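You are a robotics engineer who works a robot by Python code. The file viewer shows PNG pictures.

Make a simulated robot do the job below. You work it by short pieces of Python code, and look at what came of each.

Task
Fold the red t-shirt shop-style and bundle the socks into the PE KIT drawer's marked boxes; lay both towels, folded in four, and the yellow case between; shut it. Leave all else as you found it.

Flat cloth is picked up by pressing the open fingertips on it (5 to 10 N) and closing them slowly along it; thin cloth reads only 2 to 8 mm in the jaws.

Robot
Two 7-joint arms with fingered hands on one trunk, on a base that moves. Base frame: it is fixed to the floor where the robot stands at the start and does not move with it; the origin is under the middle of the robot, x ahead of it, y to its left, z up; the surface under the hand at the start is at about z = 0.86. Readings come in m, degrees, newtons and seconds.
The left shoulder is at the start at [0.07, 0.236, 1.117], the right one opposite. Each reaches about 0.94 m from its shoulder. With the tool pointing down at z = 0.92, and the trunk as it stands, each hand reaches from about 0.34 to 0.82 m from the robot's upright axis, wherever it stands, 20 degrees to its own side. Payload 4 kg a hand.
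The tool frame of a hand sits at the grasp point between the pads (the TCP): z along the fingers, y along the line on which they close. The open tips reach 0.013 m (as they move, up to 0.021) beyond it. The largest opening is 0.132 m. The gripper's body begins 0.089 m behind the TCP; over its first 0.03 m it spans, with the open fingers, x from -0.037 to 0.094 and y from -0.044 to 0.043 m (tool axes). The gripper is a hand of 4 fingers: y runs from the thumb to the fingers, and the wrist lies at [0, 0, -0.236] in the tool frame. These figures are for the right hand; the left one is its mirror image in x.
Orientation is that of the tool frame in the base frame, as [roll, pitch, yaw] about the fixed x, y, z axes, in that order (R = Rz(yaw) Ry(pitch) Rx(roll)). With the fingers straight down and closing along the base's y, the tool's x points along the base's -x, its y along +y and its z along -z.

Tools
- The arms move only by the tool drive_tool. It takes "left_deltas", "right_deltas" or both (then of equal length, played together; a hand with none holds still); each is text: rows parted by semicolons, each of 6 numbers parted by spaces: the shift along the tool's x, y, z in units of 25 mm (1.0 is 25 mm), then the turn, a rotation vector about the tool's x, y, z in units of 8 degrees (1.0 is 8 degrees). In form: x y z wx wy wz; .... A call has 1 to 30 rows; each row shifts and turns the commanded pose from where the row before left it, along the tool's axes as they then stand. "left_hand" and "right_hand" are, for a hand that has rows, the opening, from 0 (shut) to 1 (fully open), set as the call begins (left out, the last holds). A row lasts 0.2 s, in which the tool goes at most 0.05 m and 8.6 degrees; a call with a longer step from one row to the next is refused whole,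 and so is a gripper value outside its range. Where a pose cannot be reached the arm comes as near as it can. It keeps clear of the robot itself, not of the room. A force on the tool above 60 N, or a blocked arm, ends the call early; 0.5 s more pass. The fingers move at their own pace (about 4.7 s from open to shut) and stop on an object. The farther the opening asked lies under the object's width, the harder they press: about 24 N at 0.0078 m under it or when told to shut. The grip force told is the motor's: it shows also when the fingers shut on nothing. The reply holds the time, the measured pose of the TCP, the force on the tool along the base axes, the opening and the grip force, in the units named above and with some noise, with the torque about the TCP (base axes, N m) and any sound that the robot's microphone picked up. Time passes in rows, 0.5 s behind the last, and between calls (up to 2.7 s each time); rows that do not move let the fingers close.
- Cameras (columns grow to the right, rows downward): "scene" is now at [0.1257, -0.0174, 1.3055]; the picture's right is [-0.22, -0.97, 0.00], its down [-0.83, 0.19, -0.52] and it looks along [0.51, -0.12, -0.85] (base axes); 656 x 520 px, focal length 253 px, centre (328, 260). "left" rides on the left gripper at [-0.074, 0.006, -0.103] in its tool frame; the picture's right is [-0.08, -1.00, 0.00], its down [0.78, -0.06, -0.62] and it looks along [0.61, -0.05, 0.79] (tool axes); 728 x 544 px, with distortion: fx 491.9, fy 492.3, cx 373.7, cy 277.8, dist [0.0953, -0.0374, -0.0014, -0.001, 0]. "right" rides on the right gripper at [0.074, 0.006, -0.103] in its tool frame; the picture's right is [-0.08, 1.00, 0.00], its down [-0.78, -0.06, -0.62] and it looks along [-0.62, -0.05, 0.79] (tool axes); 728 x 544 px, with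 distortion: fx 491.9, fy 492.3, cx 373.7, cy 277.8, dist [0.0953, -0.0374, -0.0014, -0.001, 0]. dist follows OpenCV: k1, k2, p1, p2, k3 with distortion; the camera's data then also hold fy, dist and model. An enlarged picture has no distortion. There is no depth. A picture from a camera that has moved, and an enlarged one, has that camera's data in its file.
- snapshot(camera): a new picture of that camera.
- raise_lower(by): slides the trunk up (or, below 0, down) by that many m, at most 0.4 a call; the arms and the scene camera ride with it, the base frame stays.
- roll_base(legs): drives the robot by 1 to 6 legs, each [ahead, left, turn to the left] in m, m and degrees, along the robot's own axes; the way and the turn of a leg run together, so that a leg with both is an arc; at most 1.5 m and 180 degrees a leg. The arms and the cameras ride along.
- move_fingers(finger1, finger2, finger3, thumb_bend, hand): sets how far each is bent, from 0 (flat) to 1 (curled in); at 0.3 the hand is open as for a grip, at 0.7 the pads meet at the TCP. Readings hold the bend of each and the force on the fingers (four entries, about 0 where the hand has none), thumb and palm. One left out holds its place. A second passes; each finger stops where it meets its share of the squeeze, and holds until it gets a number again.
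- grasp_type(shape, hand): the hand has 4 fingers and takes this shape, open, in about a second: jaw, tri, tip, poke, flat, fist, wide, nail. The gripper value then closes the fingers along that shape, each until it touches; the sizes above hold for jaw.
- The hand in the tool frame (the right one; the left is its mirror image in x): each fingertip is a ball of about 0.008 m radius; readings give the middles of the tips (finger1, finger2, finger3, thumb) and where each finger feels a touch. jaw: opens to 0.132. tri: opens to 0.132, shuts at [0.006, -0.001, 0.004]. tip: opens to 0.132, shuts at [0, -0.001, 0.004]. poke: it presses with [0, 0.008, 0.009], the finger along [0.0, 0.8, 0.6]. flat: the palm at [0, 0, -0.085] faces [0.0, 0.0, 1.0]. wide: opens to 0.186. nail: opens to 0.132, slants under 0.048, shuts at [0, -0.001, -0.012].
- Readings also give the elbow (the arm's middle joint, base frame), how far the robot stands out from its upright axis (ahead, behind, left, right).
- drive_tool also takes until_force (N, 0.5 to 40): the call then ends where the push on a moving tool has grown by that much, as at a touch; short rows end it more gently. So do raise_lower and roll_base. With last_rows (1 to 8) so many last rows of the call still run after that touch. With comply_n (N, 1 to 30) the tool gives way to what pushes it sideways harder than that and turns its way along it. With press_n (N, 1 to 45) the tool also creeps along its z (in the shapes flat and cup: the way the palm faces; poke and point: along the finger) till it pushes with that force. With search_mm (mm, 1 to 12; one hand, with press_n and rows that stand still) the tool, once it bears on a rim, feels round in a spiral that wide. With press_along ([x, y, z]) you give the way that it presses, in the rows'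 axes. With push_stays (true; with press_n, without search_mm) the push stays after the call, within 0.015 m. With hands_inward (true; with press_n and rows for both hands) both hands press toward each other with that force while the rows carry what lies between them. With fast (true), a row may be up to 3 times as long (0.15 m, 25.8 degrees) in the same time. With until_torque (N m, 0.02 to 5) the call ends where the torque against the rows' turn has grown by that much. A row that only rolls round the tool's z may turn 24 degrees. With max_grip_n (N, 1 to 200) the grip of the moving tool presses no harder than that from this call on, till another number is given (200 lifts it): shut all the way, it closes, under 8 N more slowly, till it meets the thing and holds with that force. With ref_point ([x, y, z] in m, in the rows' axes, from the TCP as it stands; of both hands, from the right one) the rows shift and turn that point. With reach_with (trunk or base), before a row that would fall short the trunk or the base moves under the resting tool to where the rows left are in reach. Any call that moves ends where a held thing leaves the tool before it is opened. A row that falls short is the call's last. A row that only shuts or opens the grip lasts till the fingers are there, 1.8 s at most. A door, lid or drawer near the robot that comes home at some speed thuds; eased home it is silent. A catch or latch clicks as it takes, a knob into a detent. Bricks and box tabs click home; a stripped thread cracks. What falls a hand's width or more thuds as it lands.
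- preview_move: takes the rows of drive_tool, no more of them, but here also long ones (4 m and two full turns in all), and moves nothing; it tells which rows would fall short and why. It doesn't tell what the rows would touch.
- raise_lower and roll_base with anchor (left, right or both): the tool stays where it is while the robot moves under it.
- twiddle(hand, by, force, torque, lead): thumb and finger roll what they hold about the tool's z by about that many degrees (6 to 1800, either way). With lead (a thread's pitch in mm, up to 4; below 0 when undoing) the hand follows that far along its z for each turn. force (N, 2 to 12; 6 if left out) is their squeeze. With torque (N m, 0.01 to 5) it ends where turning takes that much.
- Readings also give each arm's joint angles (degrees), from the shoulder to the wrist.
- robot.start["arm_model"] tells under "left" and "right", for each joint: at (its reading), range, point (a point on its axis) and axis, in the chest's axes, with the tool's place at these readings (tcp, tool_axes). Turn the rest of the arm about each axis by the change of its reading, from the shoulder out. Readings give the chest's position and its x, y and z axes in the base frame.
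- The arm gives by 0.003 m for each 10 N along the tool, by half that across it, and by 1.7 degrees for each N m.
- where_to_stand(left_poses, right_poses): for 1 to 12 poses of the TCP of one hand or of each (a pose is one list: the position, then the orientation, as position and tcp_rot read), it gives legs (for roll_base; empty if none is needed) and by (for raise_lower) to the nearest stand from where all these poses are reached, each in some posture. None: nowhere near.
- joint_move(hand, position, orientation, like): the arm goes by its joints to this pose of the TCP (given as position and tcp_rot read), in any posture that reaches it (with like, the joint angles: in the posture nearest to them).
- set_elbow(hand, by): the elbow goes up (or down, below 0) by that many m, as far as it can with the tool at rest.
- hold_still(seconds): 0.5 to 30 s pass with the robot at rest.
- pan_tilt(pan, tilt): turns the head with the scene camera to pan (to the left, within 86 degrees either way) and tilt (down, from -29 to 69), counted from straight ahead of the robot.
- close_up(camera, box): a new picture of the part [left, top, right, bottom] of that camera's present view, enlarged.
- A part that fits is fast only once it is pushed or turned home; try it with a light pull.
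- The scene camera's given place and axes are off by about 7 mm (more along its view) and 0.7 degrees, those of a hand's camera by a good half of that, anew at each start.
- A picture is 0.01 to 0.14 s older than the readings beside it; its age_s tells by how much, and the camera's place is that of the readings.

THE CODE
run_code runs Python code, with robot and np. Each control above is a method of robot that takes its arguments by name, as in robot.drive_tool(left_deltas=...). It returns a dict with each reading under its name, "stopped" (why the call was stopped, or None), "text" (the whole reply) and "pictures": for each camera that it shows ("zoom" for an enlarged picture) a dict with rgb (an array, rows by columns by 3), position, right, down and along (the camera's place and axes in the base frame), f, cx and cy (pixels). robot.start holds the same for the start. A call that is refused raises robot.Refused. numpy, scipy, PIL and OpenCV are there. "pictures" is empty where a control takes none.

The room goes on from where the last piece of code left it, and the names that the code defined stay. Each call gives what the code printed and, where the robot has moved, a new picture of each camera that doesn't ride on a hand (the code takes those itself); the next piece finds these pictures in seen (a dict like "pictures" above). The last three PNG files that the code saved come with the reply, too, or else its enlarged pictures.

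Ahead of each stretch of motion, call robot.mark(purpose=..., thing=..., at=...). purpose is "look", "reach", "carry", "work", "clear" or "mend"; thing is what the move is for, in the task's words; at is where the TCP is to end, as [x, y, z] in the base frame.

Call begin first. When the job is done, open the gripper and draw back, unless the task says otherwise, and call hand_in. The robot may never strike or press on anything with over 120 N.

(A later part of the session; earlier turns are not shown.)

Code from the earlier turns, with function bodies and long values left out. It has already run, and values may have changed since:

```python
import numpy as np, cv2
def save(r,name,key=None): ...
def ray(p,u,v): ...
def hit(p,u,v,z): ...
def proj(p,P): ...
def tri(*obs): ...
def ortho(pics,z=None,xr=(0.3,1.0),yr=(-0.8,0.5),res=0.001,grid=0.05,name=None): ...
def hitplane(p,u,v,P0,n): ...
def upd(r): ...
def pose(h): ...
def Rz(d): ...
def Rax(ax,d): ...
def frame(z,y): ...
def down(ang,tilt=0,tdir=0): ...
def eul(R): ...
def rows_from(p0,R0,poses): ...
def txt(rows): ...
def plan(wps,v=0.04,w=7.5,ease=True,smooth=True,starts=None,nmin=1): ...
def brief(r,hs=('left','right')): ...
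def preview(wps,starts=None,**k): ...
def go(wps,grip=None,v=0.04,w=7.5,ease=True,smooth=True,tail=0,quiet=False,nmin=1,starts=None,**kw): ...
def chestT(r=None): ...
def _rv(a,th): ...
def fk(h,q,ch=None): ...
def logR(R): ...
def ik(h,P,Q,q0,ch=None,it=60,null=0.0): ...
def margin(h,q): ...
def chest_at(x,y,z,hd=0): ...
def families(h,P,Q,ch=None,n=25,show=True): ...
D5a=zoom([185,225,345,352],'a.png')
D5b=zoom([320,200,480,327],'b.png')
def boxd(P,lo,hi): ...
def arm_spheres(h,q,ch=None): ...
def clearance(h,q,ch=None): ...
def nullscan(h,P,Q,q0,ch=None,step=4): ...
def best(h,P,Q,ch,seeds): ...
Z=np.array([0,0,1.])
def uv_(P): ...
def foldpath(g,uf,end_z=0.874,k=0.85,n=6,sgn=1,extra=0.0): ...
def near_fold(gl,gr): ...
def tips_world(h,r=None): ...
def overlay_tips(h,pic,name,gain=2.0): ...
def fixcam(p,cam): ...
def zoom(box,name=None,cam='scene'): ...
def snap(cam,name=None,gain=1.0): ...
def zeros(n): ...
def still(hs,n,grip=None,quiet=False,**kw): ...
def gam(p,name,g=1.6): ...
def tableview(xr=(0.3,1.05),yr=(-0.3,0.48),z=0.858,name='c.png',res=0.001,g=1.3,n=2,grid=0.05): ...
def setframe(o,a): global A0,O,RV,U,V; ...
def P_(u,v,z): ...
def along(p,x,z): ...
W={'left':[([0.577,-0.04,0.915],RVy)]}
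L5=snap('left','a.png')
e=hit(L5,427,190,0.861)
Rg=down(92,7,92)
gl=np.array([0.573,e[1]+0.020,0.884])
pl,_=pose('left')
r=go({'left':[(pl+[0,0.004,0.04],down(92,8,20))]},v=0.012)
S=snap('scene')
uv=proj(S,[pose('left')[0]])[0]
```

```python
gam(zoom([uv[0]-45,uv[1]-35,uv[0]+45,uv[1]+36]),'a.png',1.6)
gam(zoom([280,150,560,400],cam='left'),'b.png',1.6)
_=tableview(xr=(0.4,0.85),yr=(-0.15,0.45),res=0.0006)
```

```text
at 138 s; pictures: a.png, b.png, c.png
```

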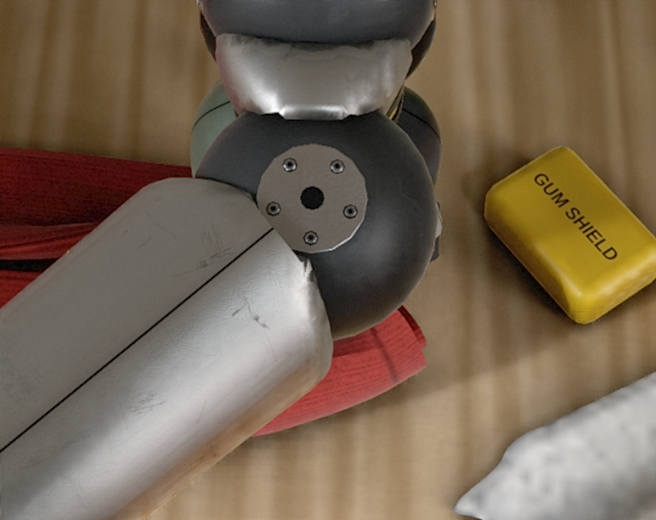

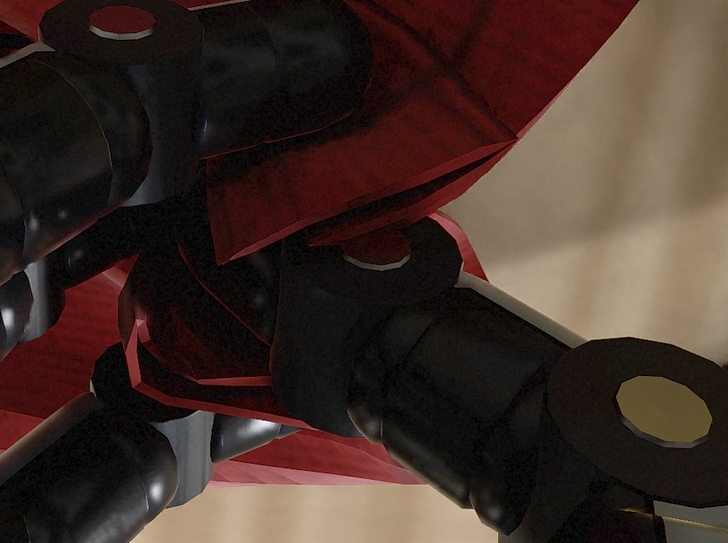

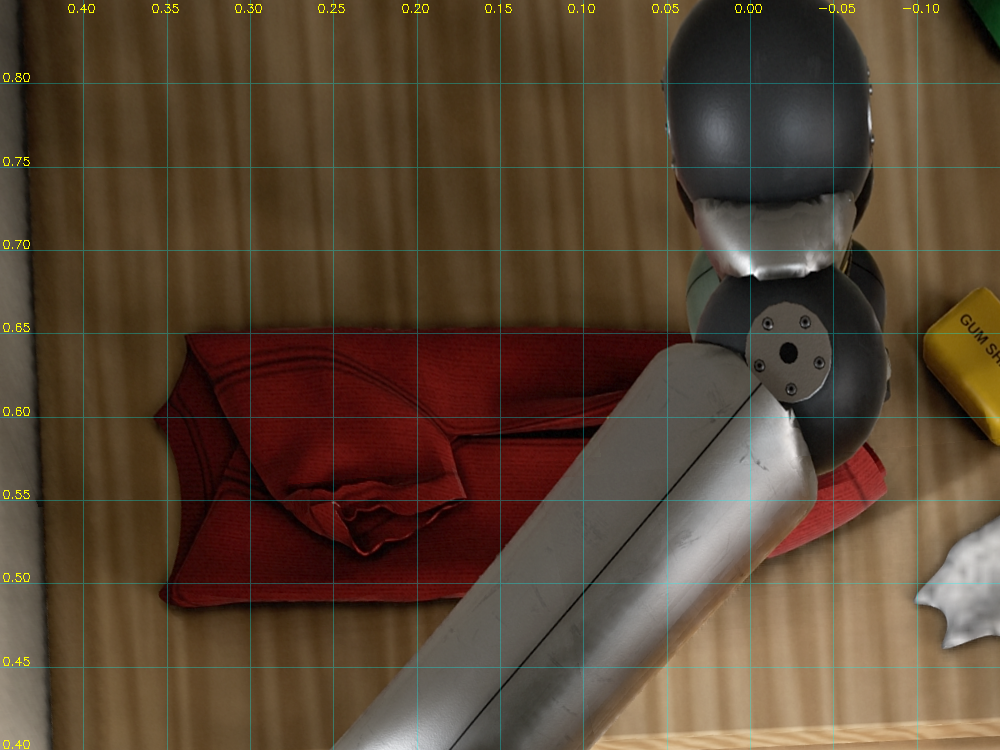

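```python
def tiltv(ang,tx,ty):
    t=np.hypot(tx,ty);return down(ang,t,np.degrees(np.arctan2(ty,tx)))
WL=[(-0.01,0.965,13,8),(0.05,1.005,18,8),(0.13,1.02,19,3),(0.21,0.997,16,-3),(0.268,0.952,8,-6),(0.292,0.915,2,-6)]
W={'left':[([0.572,y,z],tiltv(91,tx,ty)) for y,z,tx,ty in WL]}
pv=preview(W,v=0.022)
if 'every row' in pv['text']:
    r=go(W,v=0.022)
    print(clearance('left',r['left_joint angles']))
    snap('left','a.png');_=tableview(xr=(0.4,0.85),yr=(-0.15,0.45),res=0.0006)
```

```text
20 rows: every row is in reach
left fingertips at the last pose, as now bent (base frame): [[0.596, 0.286, 0.916], [0.573, 0.304, 0.906], [0.55, 0.281, 0.915], [0.573, 0.29, 0.915]]
t=142.0 stop=None base=[0.0498, -0.0936, 0.3] chestz=1.393
 left p=[0.5725, 0.2922, 0.9152] rot=[-173.9, 2.0, -179.0] F=[0.3, 0.1, 0.1] w=0.0000 g=23.6 elb=[0.2469, 0.2279, 1.081]
   q=[17.2, 13.8, 3.0, 87.6, 53.5, -113.3, 33.1] ff=[0.0, 0.0, 0.0, 0.0, 0.0, 0.1]
  left joints allow a turn about the tool's z of: [270.0, -140.0]
(np.float64(0.053421067901827976), 'wall')
at 142 s; pictures: scene, a.png, c.png
```

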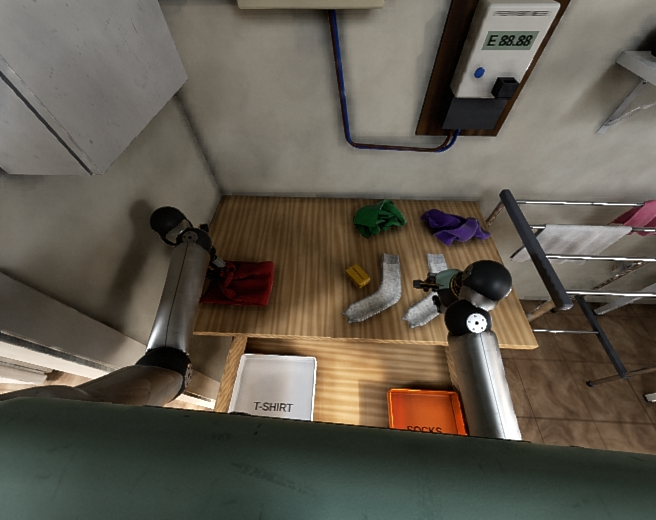

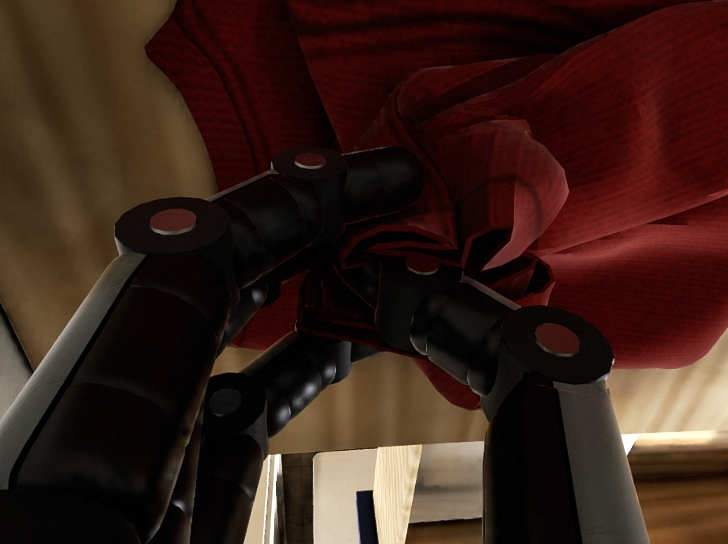

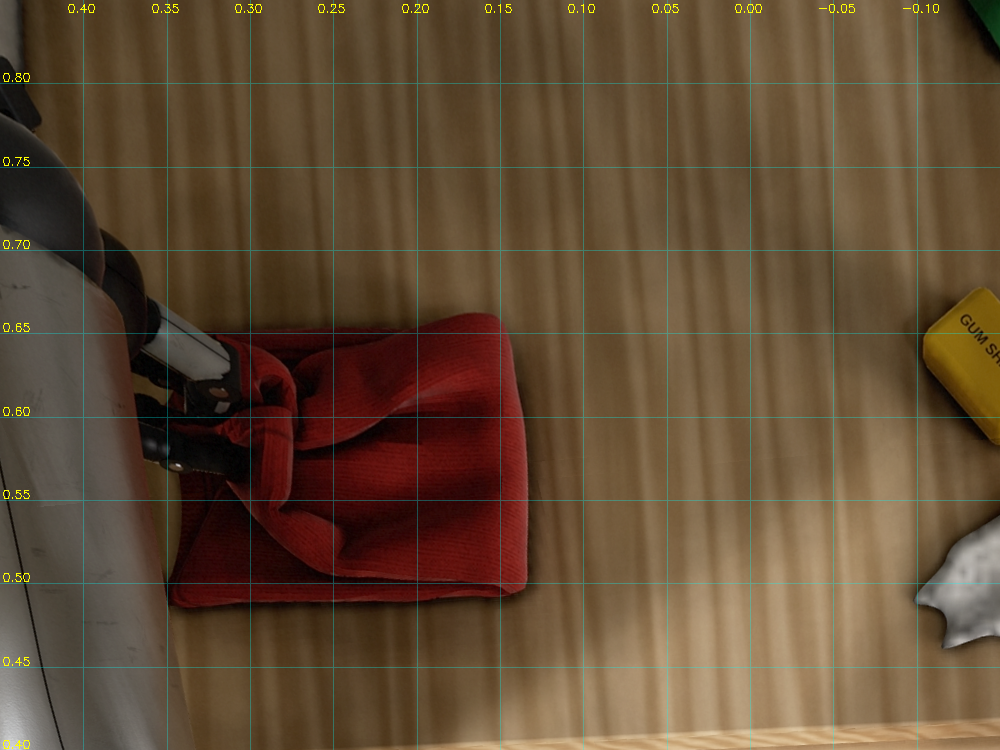

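```python
r=go({'left':[([0.572,0.298,0.898],tiltv(91,0,-3))]},v=0.01,quiet=True)
robot.mark(purpose='clear',thing='red t-shirt',at=[0.56,0.33,0.95])
r=still(['left'],1,grip=0.25,quiet=True)
snap('left','a.png')
r=go({'left':[([0.572,0.345,0.902],tiltv(91,0,4)),([0.572,0.35,0.945],tiltv(91,8,10))]},v=0.012)
print(clearance('left',r['left_joint angles']))
snap('left','b.png');_=tableview(xr=(0.4,0.85),yr=(-0.15,0.45),res=0.0006)
```

```text
t=146.5 stop=None base=[0.0498, -0.0936, 0.3] chestz=1.393
 left p=[0.5717, 0.3497, 0.9449] rot=[170.1, 8.0, -179.6] F=[-0.3, 0.8, -0.5] w=0.0338 g=0.0 elb=[0.217, 0.2771, 1.0868]
   q=[12.5, 23.1, -5.0, 96.4, 54.6, -106.5, 40.1] ff=[0.0, 0.1, 0.0, 0.0, 0.0, 0.0]
  left joints allow a turn about the tool's z of: [290.0, -140.0]
(np.float64(0.0431088846563286), 'wall')
at 147 s; pictures: scene, a.png, b.png, c.png
```

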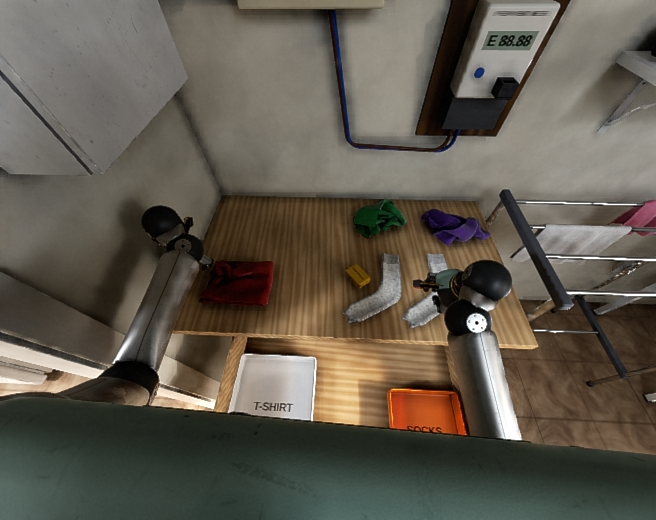

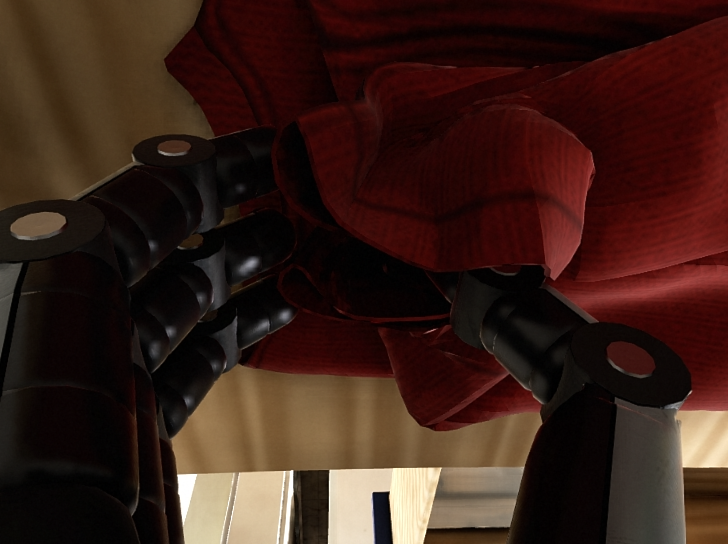

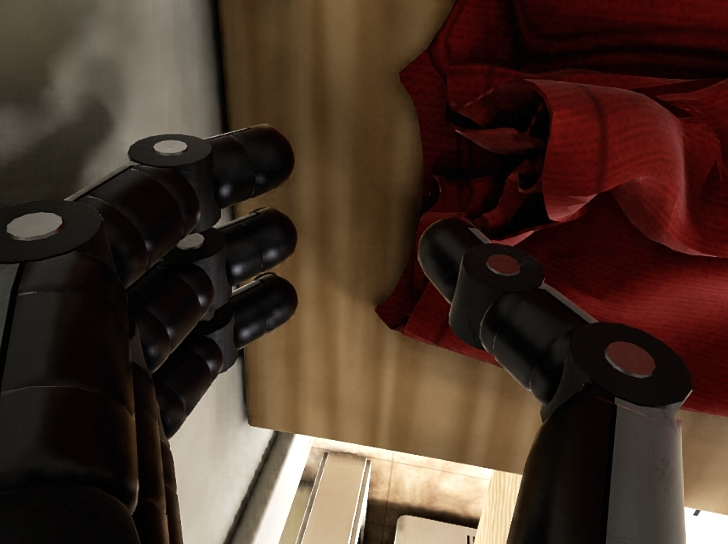

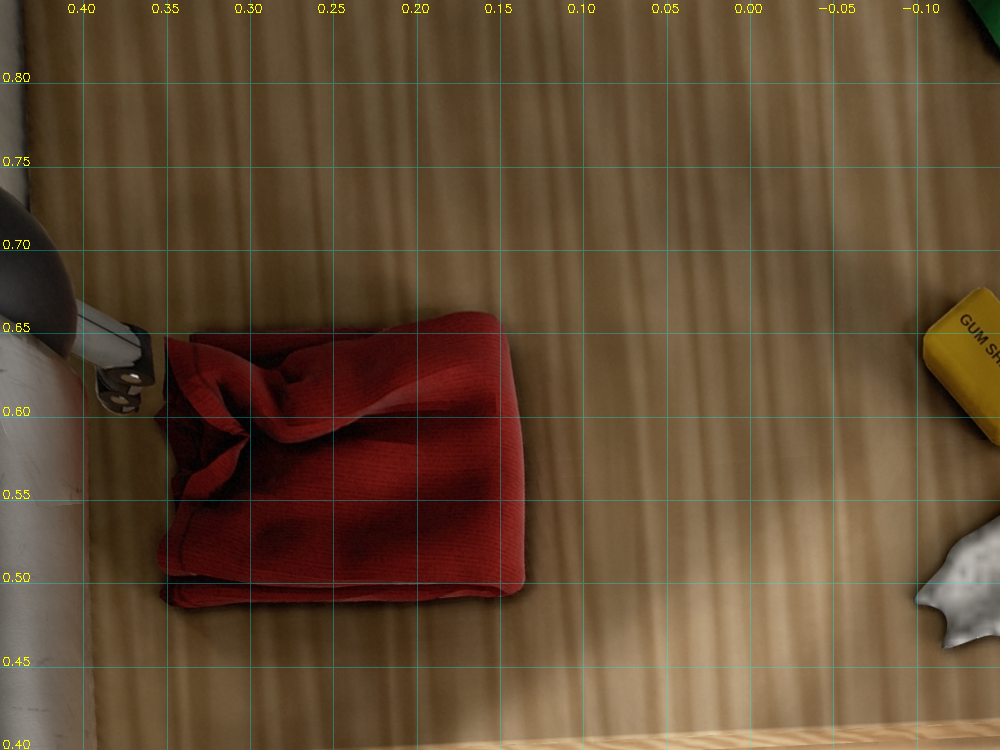

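```python
L6=snap('left');Zl=zoom([380,0,728,400],cam='left');gam(Zl,'a.png',1.6)
S=snap('scene');uv=proj(S,[[0.58,0.25,0.87]])[0]
Zs=zoom([uv[0]-48,uv[1]-38,uv[0]+48,uv[1]+38]);gam(Zs,'b.png',1.7)
```

```text
at 147 s; pictures: a.png, b.png
```

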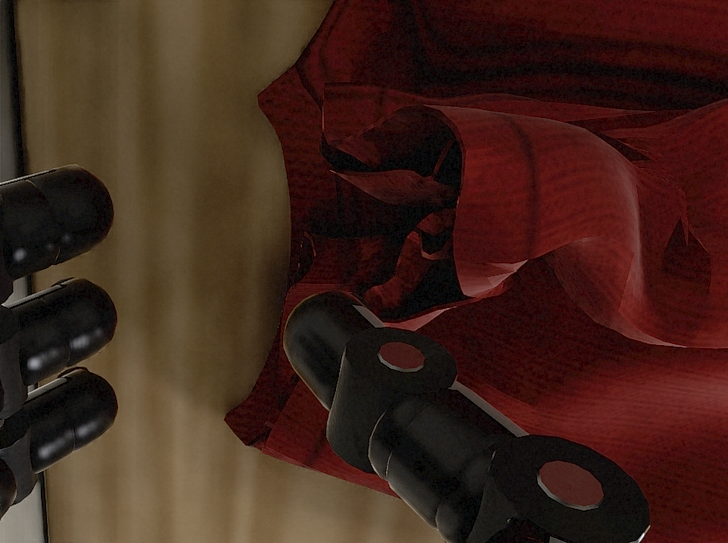

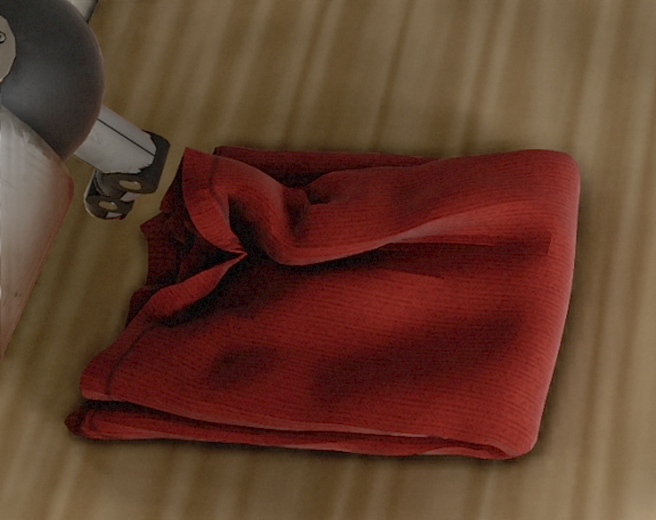

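```python
D8a=zoom([215,335,335,430],'a.png');D8b=zoom([370,345,490,440],'b.png')
```

```text
at 147 s; pictures: a.png, b.png
```

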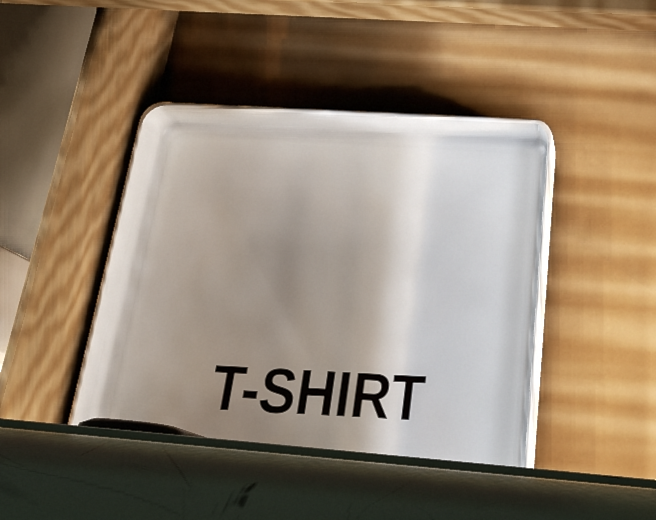

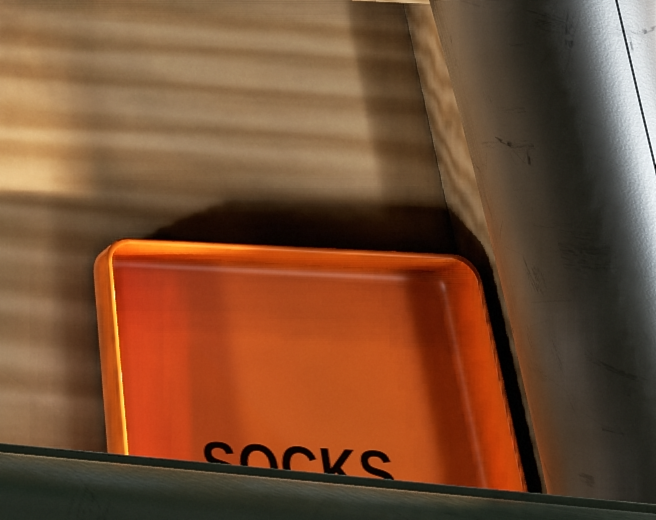

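```python
print('T text TL',tri((D8a,216,367),(D5a,246,285)))
print('T text TR',tri((D8a,426,377),(D5a,398,264)))
print('rim BL',tri((D8a,146,106),(D5a,172,153)))
print('rim BR',tri((D8a,550,124),(D5a,457,119)))
print('S rim BL',tri((D8b,112,243),(D5b,187,243)))
print('S rim BR',tri((D8b,472,260),(D5b,401,215)))
print('S floor BR',tri((D8b,443,280),(D5b,391,250)))
for z in (0.705,0.745):
    print(z,[hit(D8a,u,v,z) for u,v in [(146,106),(550,124),(75,420),(535,460),(320,392)]])
    print(z,[hit(D8b,u,v,z) for u,v in [(112,243),(472,260),(124,455),(525,490),(298,460)]])
```

```text
T text TL (array([0.2457, 0.1517, 0.6928]), [0.002, 0.002])
T text TR (array([0.2516, 0.0322, 0.6921]), [0.0018, 0.0018])
rim BL (array([0.3744, 0.2194, 0.7265]), [0.0014, 0.0014])
rim BR (array([ 0.3863, -0.0243,  0.7254]), [0.0011, 0.0011])
S rim BL (array([ 0.3125, -0.2622,  0.7353]), [0.0004, 0.0004])
S rim BR (array([ 0.3218, -0.4587,  0.7355]), [0.0005, 0.0005])
S floor BR (array([ 0.3161, -0.4561,  0.6991]), [0.0006, 0.0006])
0.705 [array([0.3793, 0.2254, 0.705 ]), array([ 0.3911, -0.0241,  0.705 ]), array([0.2129, 0.2168, 0.705 ]), array([ 0.2171, -0.0365,  0.705 ]), array([0.2381, 0.0859, 0.705 ])]
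0.705 [array([ 0.3172, -0.2689,  0.705 ]), array([ 0.3269, -0.4726,  0.705 ]), array([ 0.2157, -0.27  ,  0.705 ]), array([ 0.2192, -0.4788,  0.705 ]), array([ 0.2218, -0.3618,  0.705 ])]
0.745 [array([0.3702, 0.2113, 0.745 ]), array([ 0.3814, -0.0268,  0.745 ]), array([0.2113, 0.2031, 0.745 ]), array([ 0.2153, -0.0387,  0.745 ]), array([0.2354, 0.0782, 0.745 ])]
0.745 [array([ 0.3109, -0.2605,  0.745 ]), array([ 0.3201, -0.455 ,  0.745 ]), array([ 0.214 , -0.2616,  0.745 ]), array([ 0.2173, -0.4609,  0.745 ]), array([ 0.2198, -0.3492,  0.745 ])]
at 147 s; pictures: none, as the robot has not moved
```

```python
robot.mark(purpose='reach',thing='red t-shirt',at=[0.57,0.158,0.878])
Rg=down(91,9,91)
r=go({'left':[([0.571,0.24,0.95],tiltv(91,6,10)),([0.57,0.158,0.925],Rg)]},grip={'left':0.38},v=0.03)
L7=snap('left','a.png',1.3)
```

```text
t=148.6 stop=None base=[0.0498, -0.0936, 0.3] chestz=1.393
 left p=[0.5707, 0.1575, 0.925] rot=[171.0, 0.1, -179.0] F=[0.1, 0.5, -0.4] w=0.0497 g=0.0 elb=[0.256, 0.24, 1.088]
   q=[19.8, 18.7, -30.9, 95.8, 44.9, -115.2, 73.0] ff=[0.0, 0.0, 0.0, 0.1, 0.1, 0.0]
  left joints allow a turn about the tool's z of: [290.0, -100.0]
at 149 s; pictures: scene, a.png
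```

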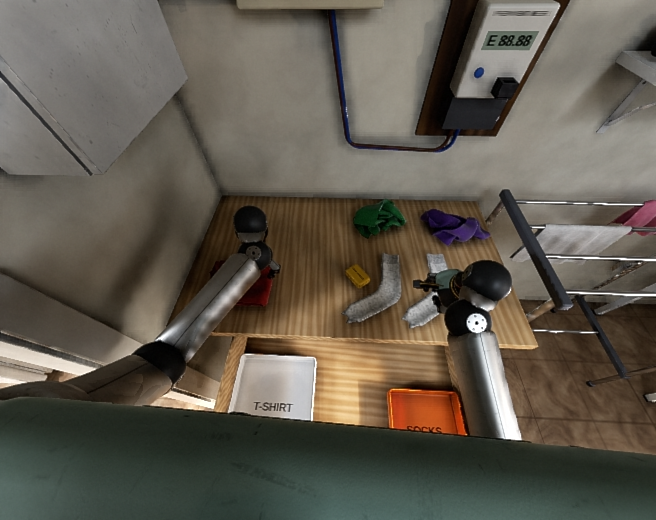

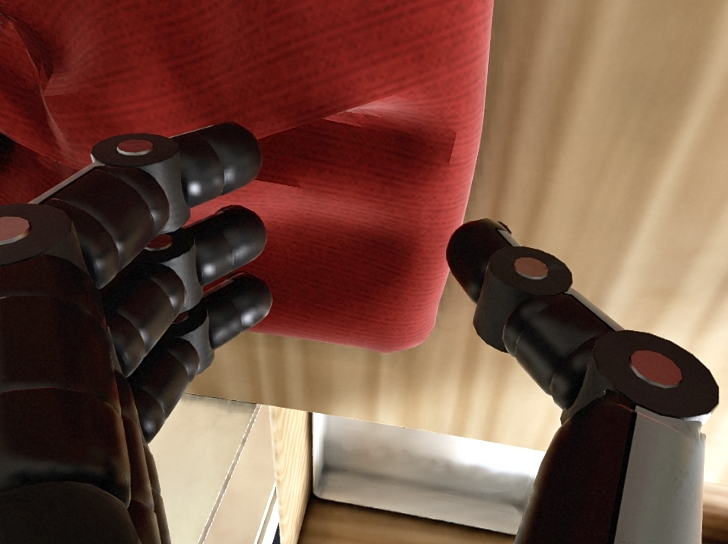

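```python
print([hit(L7,u,v,0.873) for u,v in [(476,170),(493,10),(436,325),(385,352)]])
e=hit(L7,476,170,0.873)
gl=np.array([0.568,e[1]+0.023,0.886])
r=go({'left':[(gl,Rg)]},v=0.012,quiet=True)
r=still(['left'],8,press_n=8);print(tips_world('left'))
snap('left','a.png',1.3)
r=still(['left'],9,grip=0,press_n=8);print(r['left_fingertips'],r['left_bend'])
snap('left','b.png',1.3)
```

```text
[array([0.5753, 0.1268, 0.873 ]), array([0.6202, 0.1328, 0.873 ]), array([0.5048, 0.1277, 0.873 ]), array([0.4835, 0.147 , 0.873 ])]
t=152.0 stop=None base=[0.0498, -0.0937, 0.3] chestz=1.393
 left p=[0.5674, 0.1512, 0.8772] rot=[171.0, 0.2, -179.0] F=[-1.9, -1.0, 8.3] w=0.0502 g=0.1 elb=[0.2419, 0.215, 1.076]
   q=[16.8, 14.4, -29.0, 89.9, 45.9, -107.1, 70.6] ff=[0.0, 0.0, 0.1, 0.0, 3.9, 0.0]
  left_mean force: [-0.75, -0.49, 4.26] | left_touch: [-, -, -, [0.0051, -0.0386, 0.0137]] | right_mean force: [0.4, -0.1, 0.16] | left joints allow a turn about the tool's z of: [320.0, -120.0]
[[0.5899 0.1843 0.877 ]
 [0.5675 0.1847 0.8773]
 [0.5434 0.1855 0.8773]
 [0.5682 0.1174 0.8691]]
t=156.9 stop=None base=[0.0498, -0.0936, 0.3] chestz=1.393
 left p=[0.5682, 0.1529, 0.8783] rot=[170.7, 0.2, -179.0] F=[0.3, 1.9, 8.0] w=0.0070 g=23.9 elb=[0.243, 0.2171, 1.076]
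   q=[17.0, 14.7, -29.3, 90.0, 45.8, -107.2, 70.8] ff=[0.1, 0.0, 0.0, 0.0, 0.0, 0.1]
  left_mean force: [0.27, 2.04, 7.62] | right_mean force: [0.38, -0.07, 0.22] | left joints allow a turn about the tool's z of: [320.0, -120.0]
[[-0.023, 0.0095, 0.0033], [-0.0007, 0.0161, 0.0056], [0.0227, 0.0133, 0.0045], [0.0, -0.0071, 0.0024]] [0.7, 0.65, 0.68, 0.72]
at 157 s; pictures: scene, a.png, b.png
```

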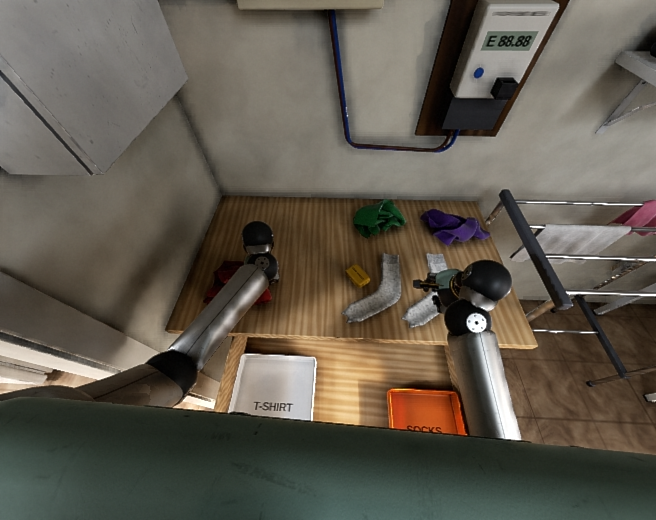

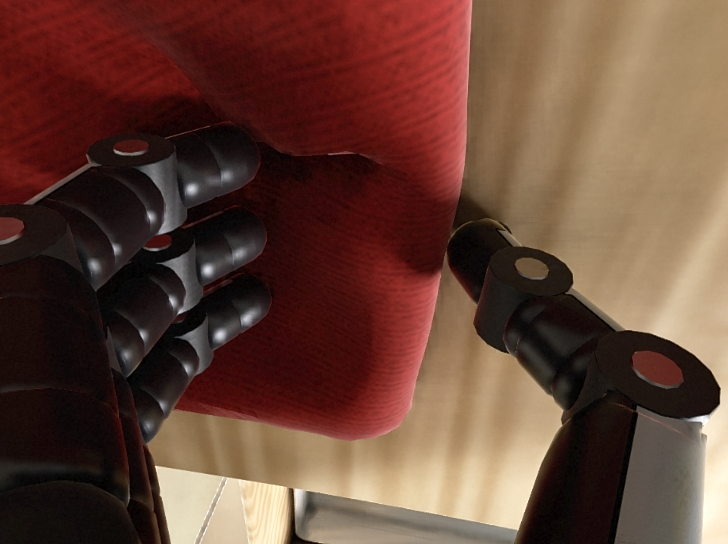

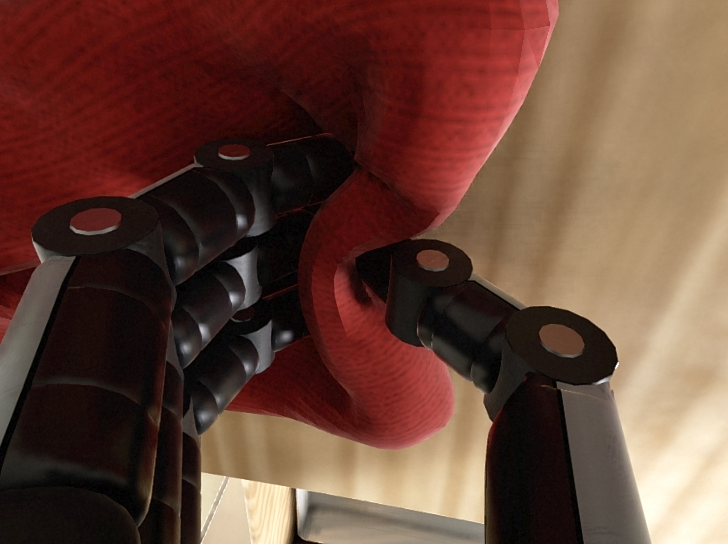

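```python
r=upd(robot.move_fingers(finger1=0.68,finger3=0.68,finger2=0.8,thumb_bend=0.8,hand='left'));brief(r,['left']);print(r['left_fingertips'],r['left_bend'])
snap('left','a.png',1.3)
pl,_=pose('left')
WP=[([0.566,0.155,0.92],tiltv(91,3,12)),([0.555,0.165,0.98],tiltv(72,12,14)),([0.53,0.165,1.05],tiltv(40,23,12)),([0.48,0.14,1.105],tiltv(2.7,30,1.5))]
pv=preview({'left':WP},v=0.022,w=6)
```

```text
t=160.6 stop=None base=[0.0498, -0.0937, 0.3] chestz=1.393
 left p=[0.5684, 0.1515, 0.8785] rot=[170.7, 0.2, -179.1] F=[0.1, 0.8, 10.3] w=0.0146 g=0.0 elb=[0.2431, 0.2169, 1.0768]
   q=[17.0, 14.7, -29.4, 89.9, 45.7, -107.3, 71.0] ff=[0.0, 0.0, 0.1, 0.1, 0.0, 0.0]
  left_mean force: [0.26, 0.82, 9.47] | right_mean force: [0.34, -0.11, 0.19]
[[-0.0232, 0.0124, 0.005], [-0.0007, 0.0161, 0.0056], [0.0232, 0.0149, 0.0061], [0.0002, -0.0055, 0.0011]] [0.68, 0.65, 0.66, 0.7]
18 rows: left hand would fall short: row 17, 18 (row 17: joint 4 at its end (1 is at the shoulder); short by 0.011 m and 5.0 degrees; the last pose is in reach with the trunk moved by 0.05 m; with reach_with the robot looks for a place from which the rows are in reach)
left fingertips at the last pose, as now bent (base frame): [[0.494, 0.119, 1.102], [0.497, 0.142, 1.103], [0.494, 0.165, 1.102], [0.475, 0.141, 1.097]]
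at 161 s; pictures: scene, a.png
```

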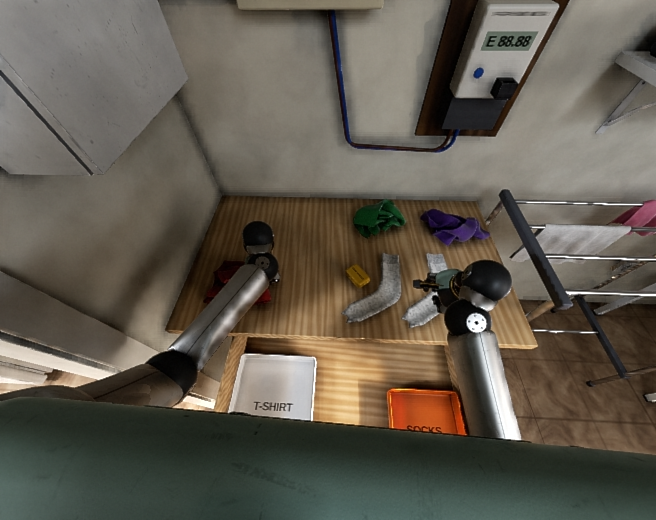

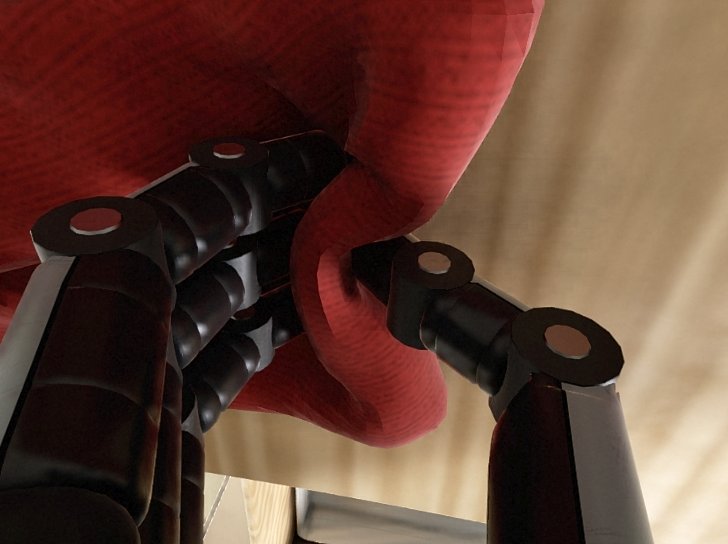

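```python
robot.mark(purpose='carry',thing='red t-shirt',at=[0.32,0.09,0.735])
r=go({'left':WP[:1]},v=0.014);print(r['left_fingertips'],r['left_bend'])
snap('left','a.png',1.3)
WP2=[([0.562,0.165,0.98],tiltv(72,12,14)),([0.55,0.165,1.05],tiltv(40,23,12)),([0.535,0.14,1.10],tiltv(2.7,30,1.5))]
pv=preview({'left':WP2},v=0.022,w=6)
```

```text
t=161.9 stop=None base=[0.0498, -0.0936, 0.3] chestz=1.393
 left p=[0.5643, 0.1559, 0.915] rot=[168.3, 2.7, -179.2] F=[0.0, 0.5, -0.8] w=0.0148 g=0.0 elb=[0.2471, 0.2491, 1.0872]
   q=[18.5, 20.6, -34.9, 97.6, 45.4, -112.1, 76.8] ff=[0.0, 0.0, 0.1, 0.0, 0.0, 0.1]
  left joints allow a turn about the tool's z of: [310.0, -100.0]
[[-0.0231, 0.0132, 0.005], [-0.0007, 0.0161, 0.0056], [0.0232, 0.0149, 0.0061], [0.0001, -0.0058, 0.0]] [0.67, 0.65, 0.66, 0.7]
16 rows: every row is in reach
left fingertips at the last pose, as now bent (base frame): [[0.549, 0.118, 1.102], [0.551, 0.141, 1.103], [0.549, 0.164, 1.102], [0.529, 0.14, 1.097]]
at 162 s; pictures: scene, a.png
```

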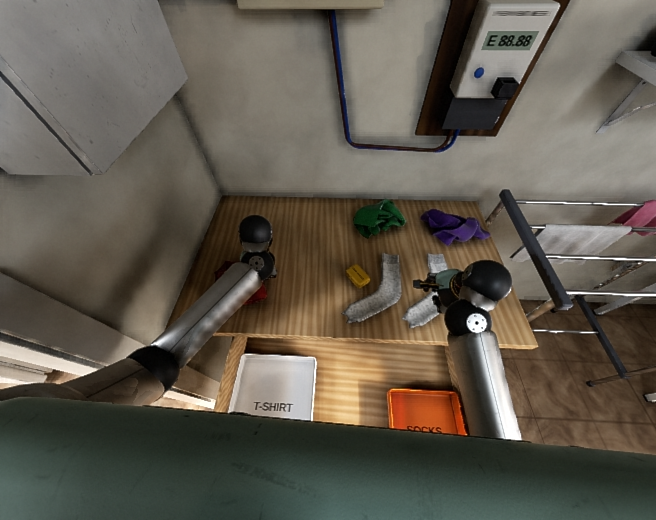

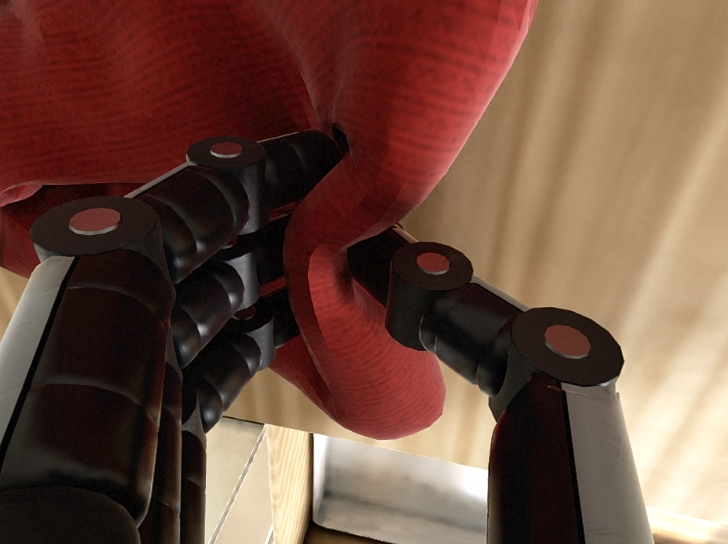

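```python
r=go({'left':WP2},v=0.02,w=6);print(r['left_fingertips'])
snap('left','a.png',1.3)
S=snap('scene');uv=proj(S,[pose('left')[0]-0.1*Z])[0]
gam(zoom([uv[0]-70,uv[1]-55,uv[0]+70,uv[1]+56]),'b.png',1.5)
```

```text
t=165.7 stop=None base=[0.0498, -0.0936, 0.3] chestz=1.393
 left p=[0.5351, 0.1402, 1.1003] rot=[149.6, -0.2, 92.9] F=[-0.4, 2.5, -1.3] w=0.0146 g=0.0 elb=[0.1919, 0.286, 1.084]
   q=[8.3, 26.3, -22.5, 138.2, 35.3, -111.5, 0.3] ff=[0.0, 0.0, 0.1, 0.0, 0.0, 0.0]
  left joints allow a turn about the tool's z of: [170.0, -170.0]
[[-0.0231, 0.0132, 0.005], [0.0003, 0.0173, 0.0057], [0.0242, 0.013, 0.0059], [0.0007, -0.0039, -0.0004]]
at 166 s; pictures: scene, a.png, b.png
```

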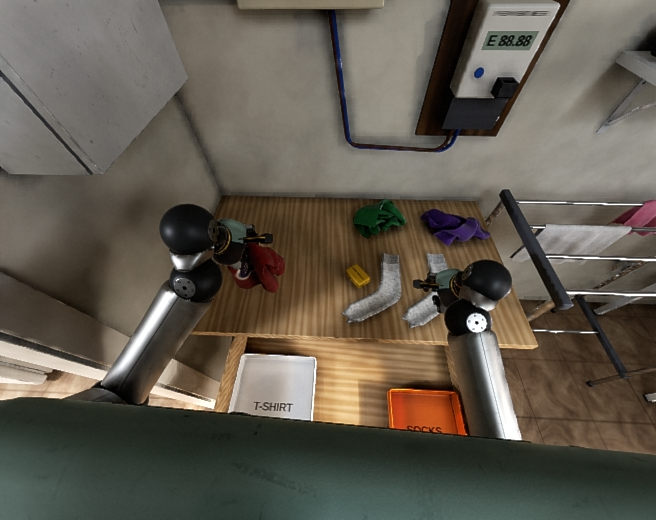

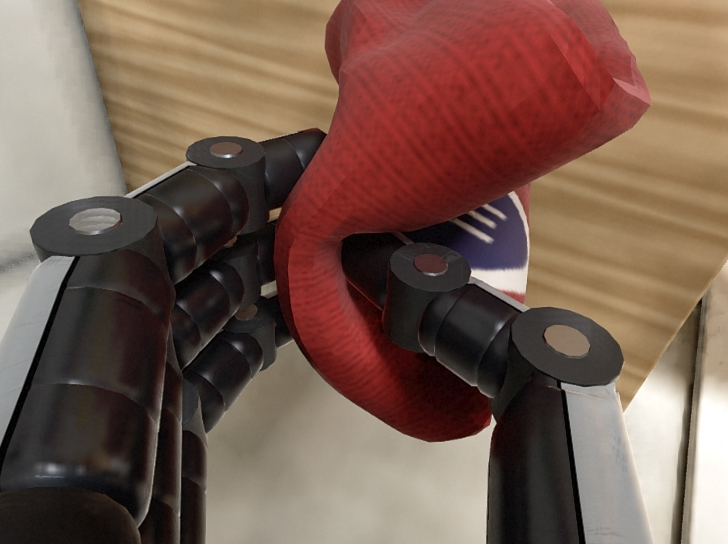

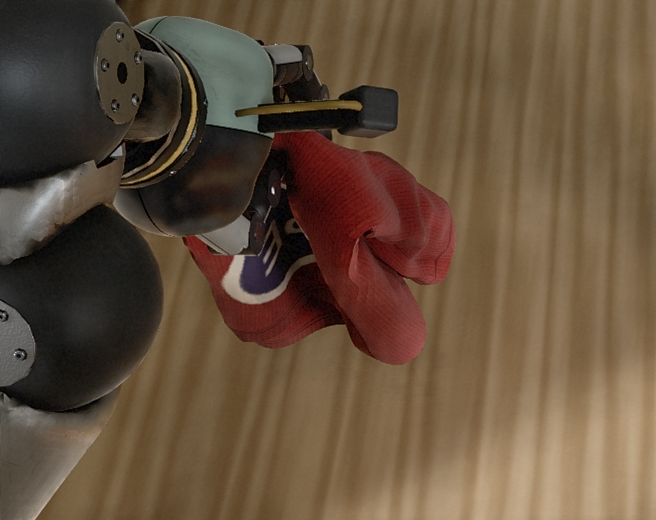

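```python
r=upd(robot.roll_base(legs=[[-0.34,-0.0,0]]));brief(r)
pl,_=pose('left')
WP=[([0.16,0.088,0.985],tiltv(2.7,14,0.6))]
pv=preview({'left':WP+[([0.15,0.085,0.90],tiltv(2.7,4,0)),([0.22,0.088,0.84],tiltv(2.7,-6,0)),([0.31,0.092,0.745],tiltv(2.7,-18,0))]},v=0.022,w=6)
r=go({'left':WP},v=0.022)
snap('left','a.png',1.3)
S=snap('scene');uv=proj(S,[pose('left')[0]-0.12*Z])[0]
gam(zoom([uv[0]-70,uv[1]-55,uv[0]+70,uv[1]+56]),'b.png',1.3)
```

```text
t=168.5 stop=None base=[-0.2931, -0.0928, 0.3] chestz=1.393
 left p=[0.1908, 0.1387, 1.102] rot=[149.4, -0.1, 92.9] F=[-0.5, 2.4, -0.8] w=0.0143 g=0.1 elb=[-0.148, 0.2851, 1.0839]
   q=[8.5, 26.2, -22.6, 138.0, 35.3, -111.4, 0.3] ff=[0.0, 0.0, 0.1, 0.0, 0.0, 0.0]
 right p=[0.1779, -0.3485, 0.9709] rot=[157.8, 0.1, 92.5] F=[0.0, -0.2, -0.1] w=0.0057 g=0.0 elb=[-0.227, -0.374, 1.0469]
   q=[-5.8, 8.3, -7.8, 125.5, 34.7, -97.9, -26.0] ff=[0.0, 0.0, 0.0, 0.0, 0.1, 0.1]
22 rows: left hand would fall short: row 21, 22 (row 21: the arm is stretched; short by 0.016 m and 1.0 degrees; the last pose is in reach with the trunk moved by -0.2 m; with reach_with the robot looks for a place from which the rows are in reach)
left fingertips at the last pose, as now bent (base frame): [[0.324, 0.07, 0.734], [0.326, 0.093, 0.732], [0.322, 0.116, 0.734], [0.309, 0.092, 0.746]]
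t=170.4 stop=None base=[-0.2929, -0.0928, 0.3] chestz=1.393
 left p=[0.1626, 0.0877, 0.9841] rot=[166.0, 0.1, 92.7] F=[-0.2, 1.2, -0.9] w=0.0146 g=0.1 elb=[-0.1689, 0.245, 1.064]
   q=[4.7, 19.6, -29.2, 125.3, 34.4, -110.9, 2.7] ff=[0.0, 0.0, 0.0, 0.0, 0.0, 0.0]
  left joints allow a turn about the tool's z of: [190.0, -180.0]
at 171 s; pictures: scene, a.png, b.png
```

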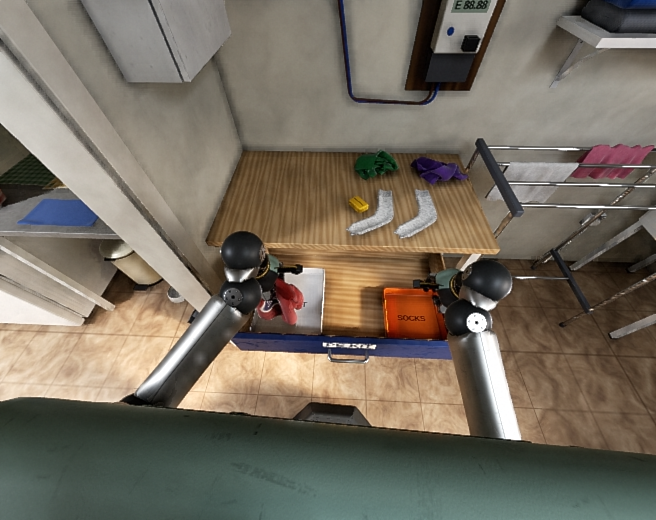

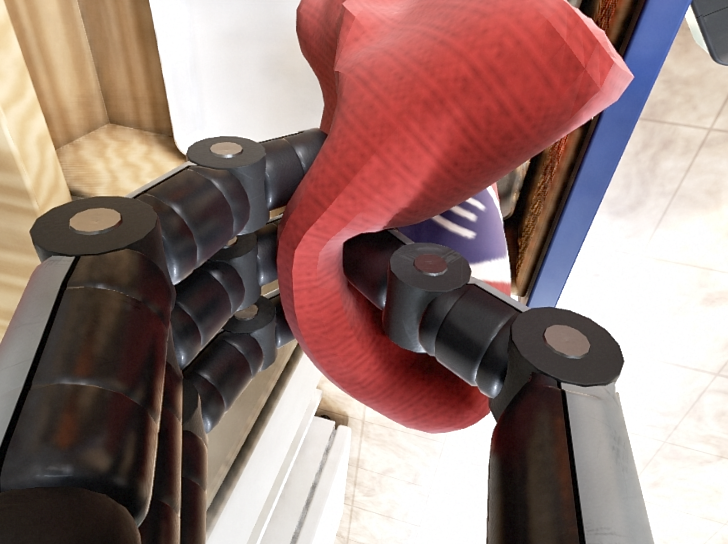

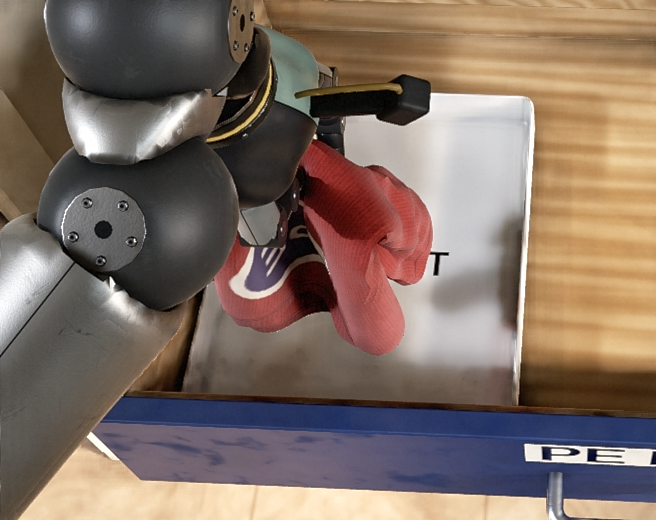

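```python
Zs=zoom([uv[0]-70,uv[1]-55,uv[0]+70,uv[1]+56])
print([hit(Zs,u,v,0.79) for u,v in [(218,290),(265,332),(328,312),(432,250),(410,283)]])
print('tray',[hit(Zs,u,v,0.73) for u,v in [(533,100),(520,400),(185,390)]],'front',hit(Zs,350,402,0.82))
for ty,xe in ((-10,0.31),(-6,0.31),(0,0.315)):
    pv=preview({'left':[([0.15,0.085,0.91],tiltv(2.7,4,0)),([0.17,0.086,0.885],tiltv(2.7,0,0)),([0.24,0.088,0.835],tiltv(2.7,ty/2,0)),([xe,0.092,0.745],tiltv(2.7,ty,0))]},v=0.022,w=6)
```

```text
[array([0.1658, 0.1822, 0.79  ]), array([0.1375, 0.1413, 0.79  ]), array([0.1562, 0.0999, 0.79  ]), array([0.2107, 0.0331, 0.79  ]), array([0.1834, 0.0452, 0.79  ])]
tray [array([ 0.3865, -0.024 ,  0.73  ]), array([ 0.1252, -0.0396,  0.73  ]), array([0.1108, 0.2071, 0.73  ])] front [0.0837 0.0664 0.82  ]
16 rows: every row is in reach
left fingertips at the last pose, as now bent (base frame): [[0.323, 0.07, 0.737], [0.325, 0.094, 0.735], [0.32, 0.116, 0.736], [0.305, 0.092, 0.746]]
16 rows: every row is in reach
left fingertips at the last pose, as now bent (base frame): [[0.323, 0.07, 0.738], [0.326, 0.094, 0.737], [0.321, 0.116, 0.737], [0.305, 0.092, 0.746]]
16 rows: every row is in reach
left fingertips at the last pose, as now bent (base frame): [[0.329, 0.07, 0.739], [0.332, 0.093, 0.738], [0.327, 0.116, 0.738], [0.31, 0.092, 0.745]]
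at 173 s; pictures: scene, 316_zoom.png
```

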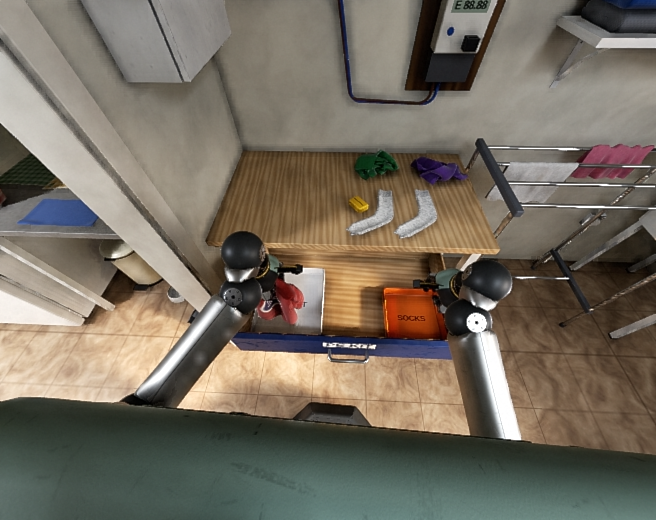

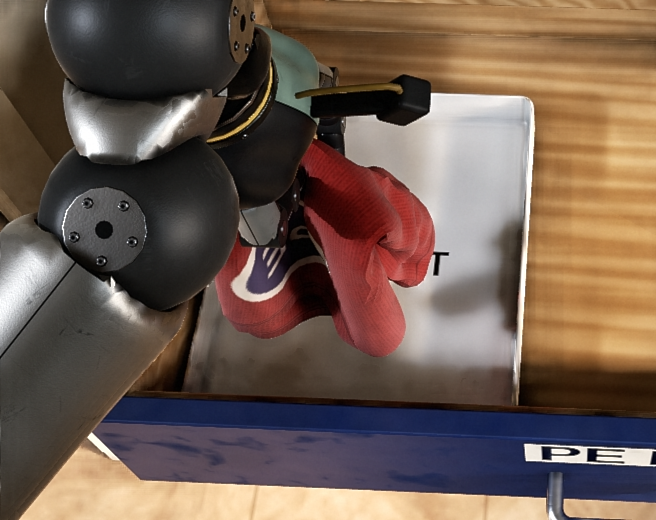

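```python
WP=[([0.143,0.075,0.93],tiltv(2.7,7,0)),([0.150,0.075,0.897],tiltv(2.7,2,0)),([0.195,0.078,0.884],tiltv(2.7,0,0)),([0.245,0.081,0.858],tiltv(2.7,-3,0)),([0.292,0.085,0.812],tiltv(2.7,-6,0)),([0.318,0.088,0.768],tiltv(2.7,-8,0))]
pv=preview({'left':WP},v=0.018,w=6)
if 'every row' in pv['text']:
    r=go({'left':WP},v=0.018,w=6)
    snap('left','a.png',1.0)
    Zs=zoom([225,250,355,353]);gam(Zs,'b.png',1.1)
```

```text
19 rows: every row is in reach
left fingertips at the last pose, as now bent (base frame): [[0.331, 0.067, 0.76], [0.334, 0.09, 0.759], [0.329, 0.113, 0.76], [0.313, 0.089, 0.769]]
t=177.4 stop=None base=[-0.2929, -0.0928, 0.3] chestz=1.393
 left p=[0.3193, 0.0877, 0.7674] rot=[-171.7, -0.7, 92.8] F=[0.3, -0.5, 0.0] w=0.0143 g=0.1 elb=[0.027, 0.102, 1.1531]
   q=[41.0, -6.6, -1.0, 29.2, 18.3, -77.9, -9.4] ff=[0.0, 0.1, 0.0, 0.1, 0.0, 0.1]
  left joints allow a turn about the tool's z of: [210.0, -200.0]
at 178 s; pictures: scene, a.png, b.png
```

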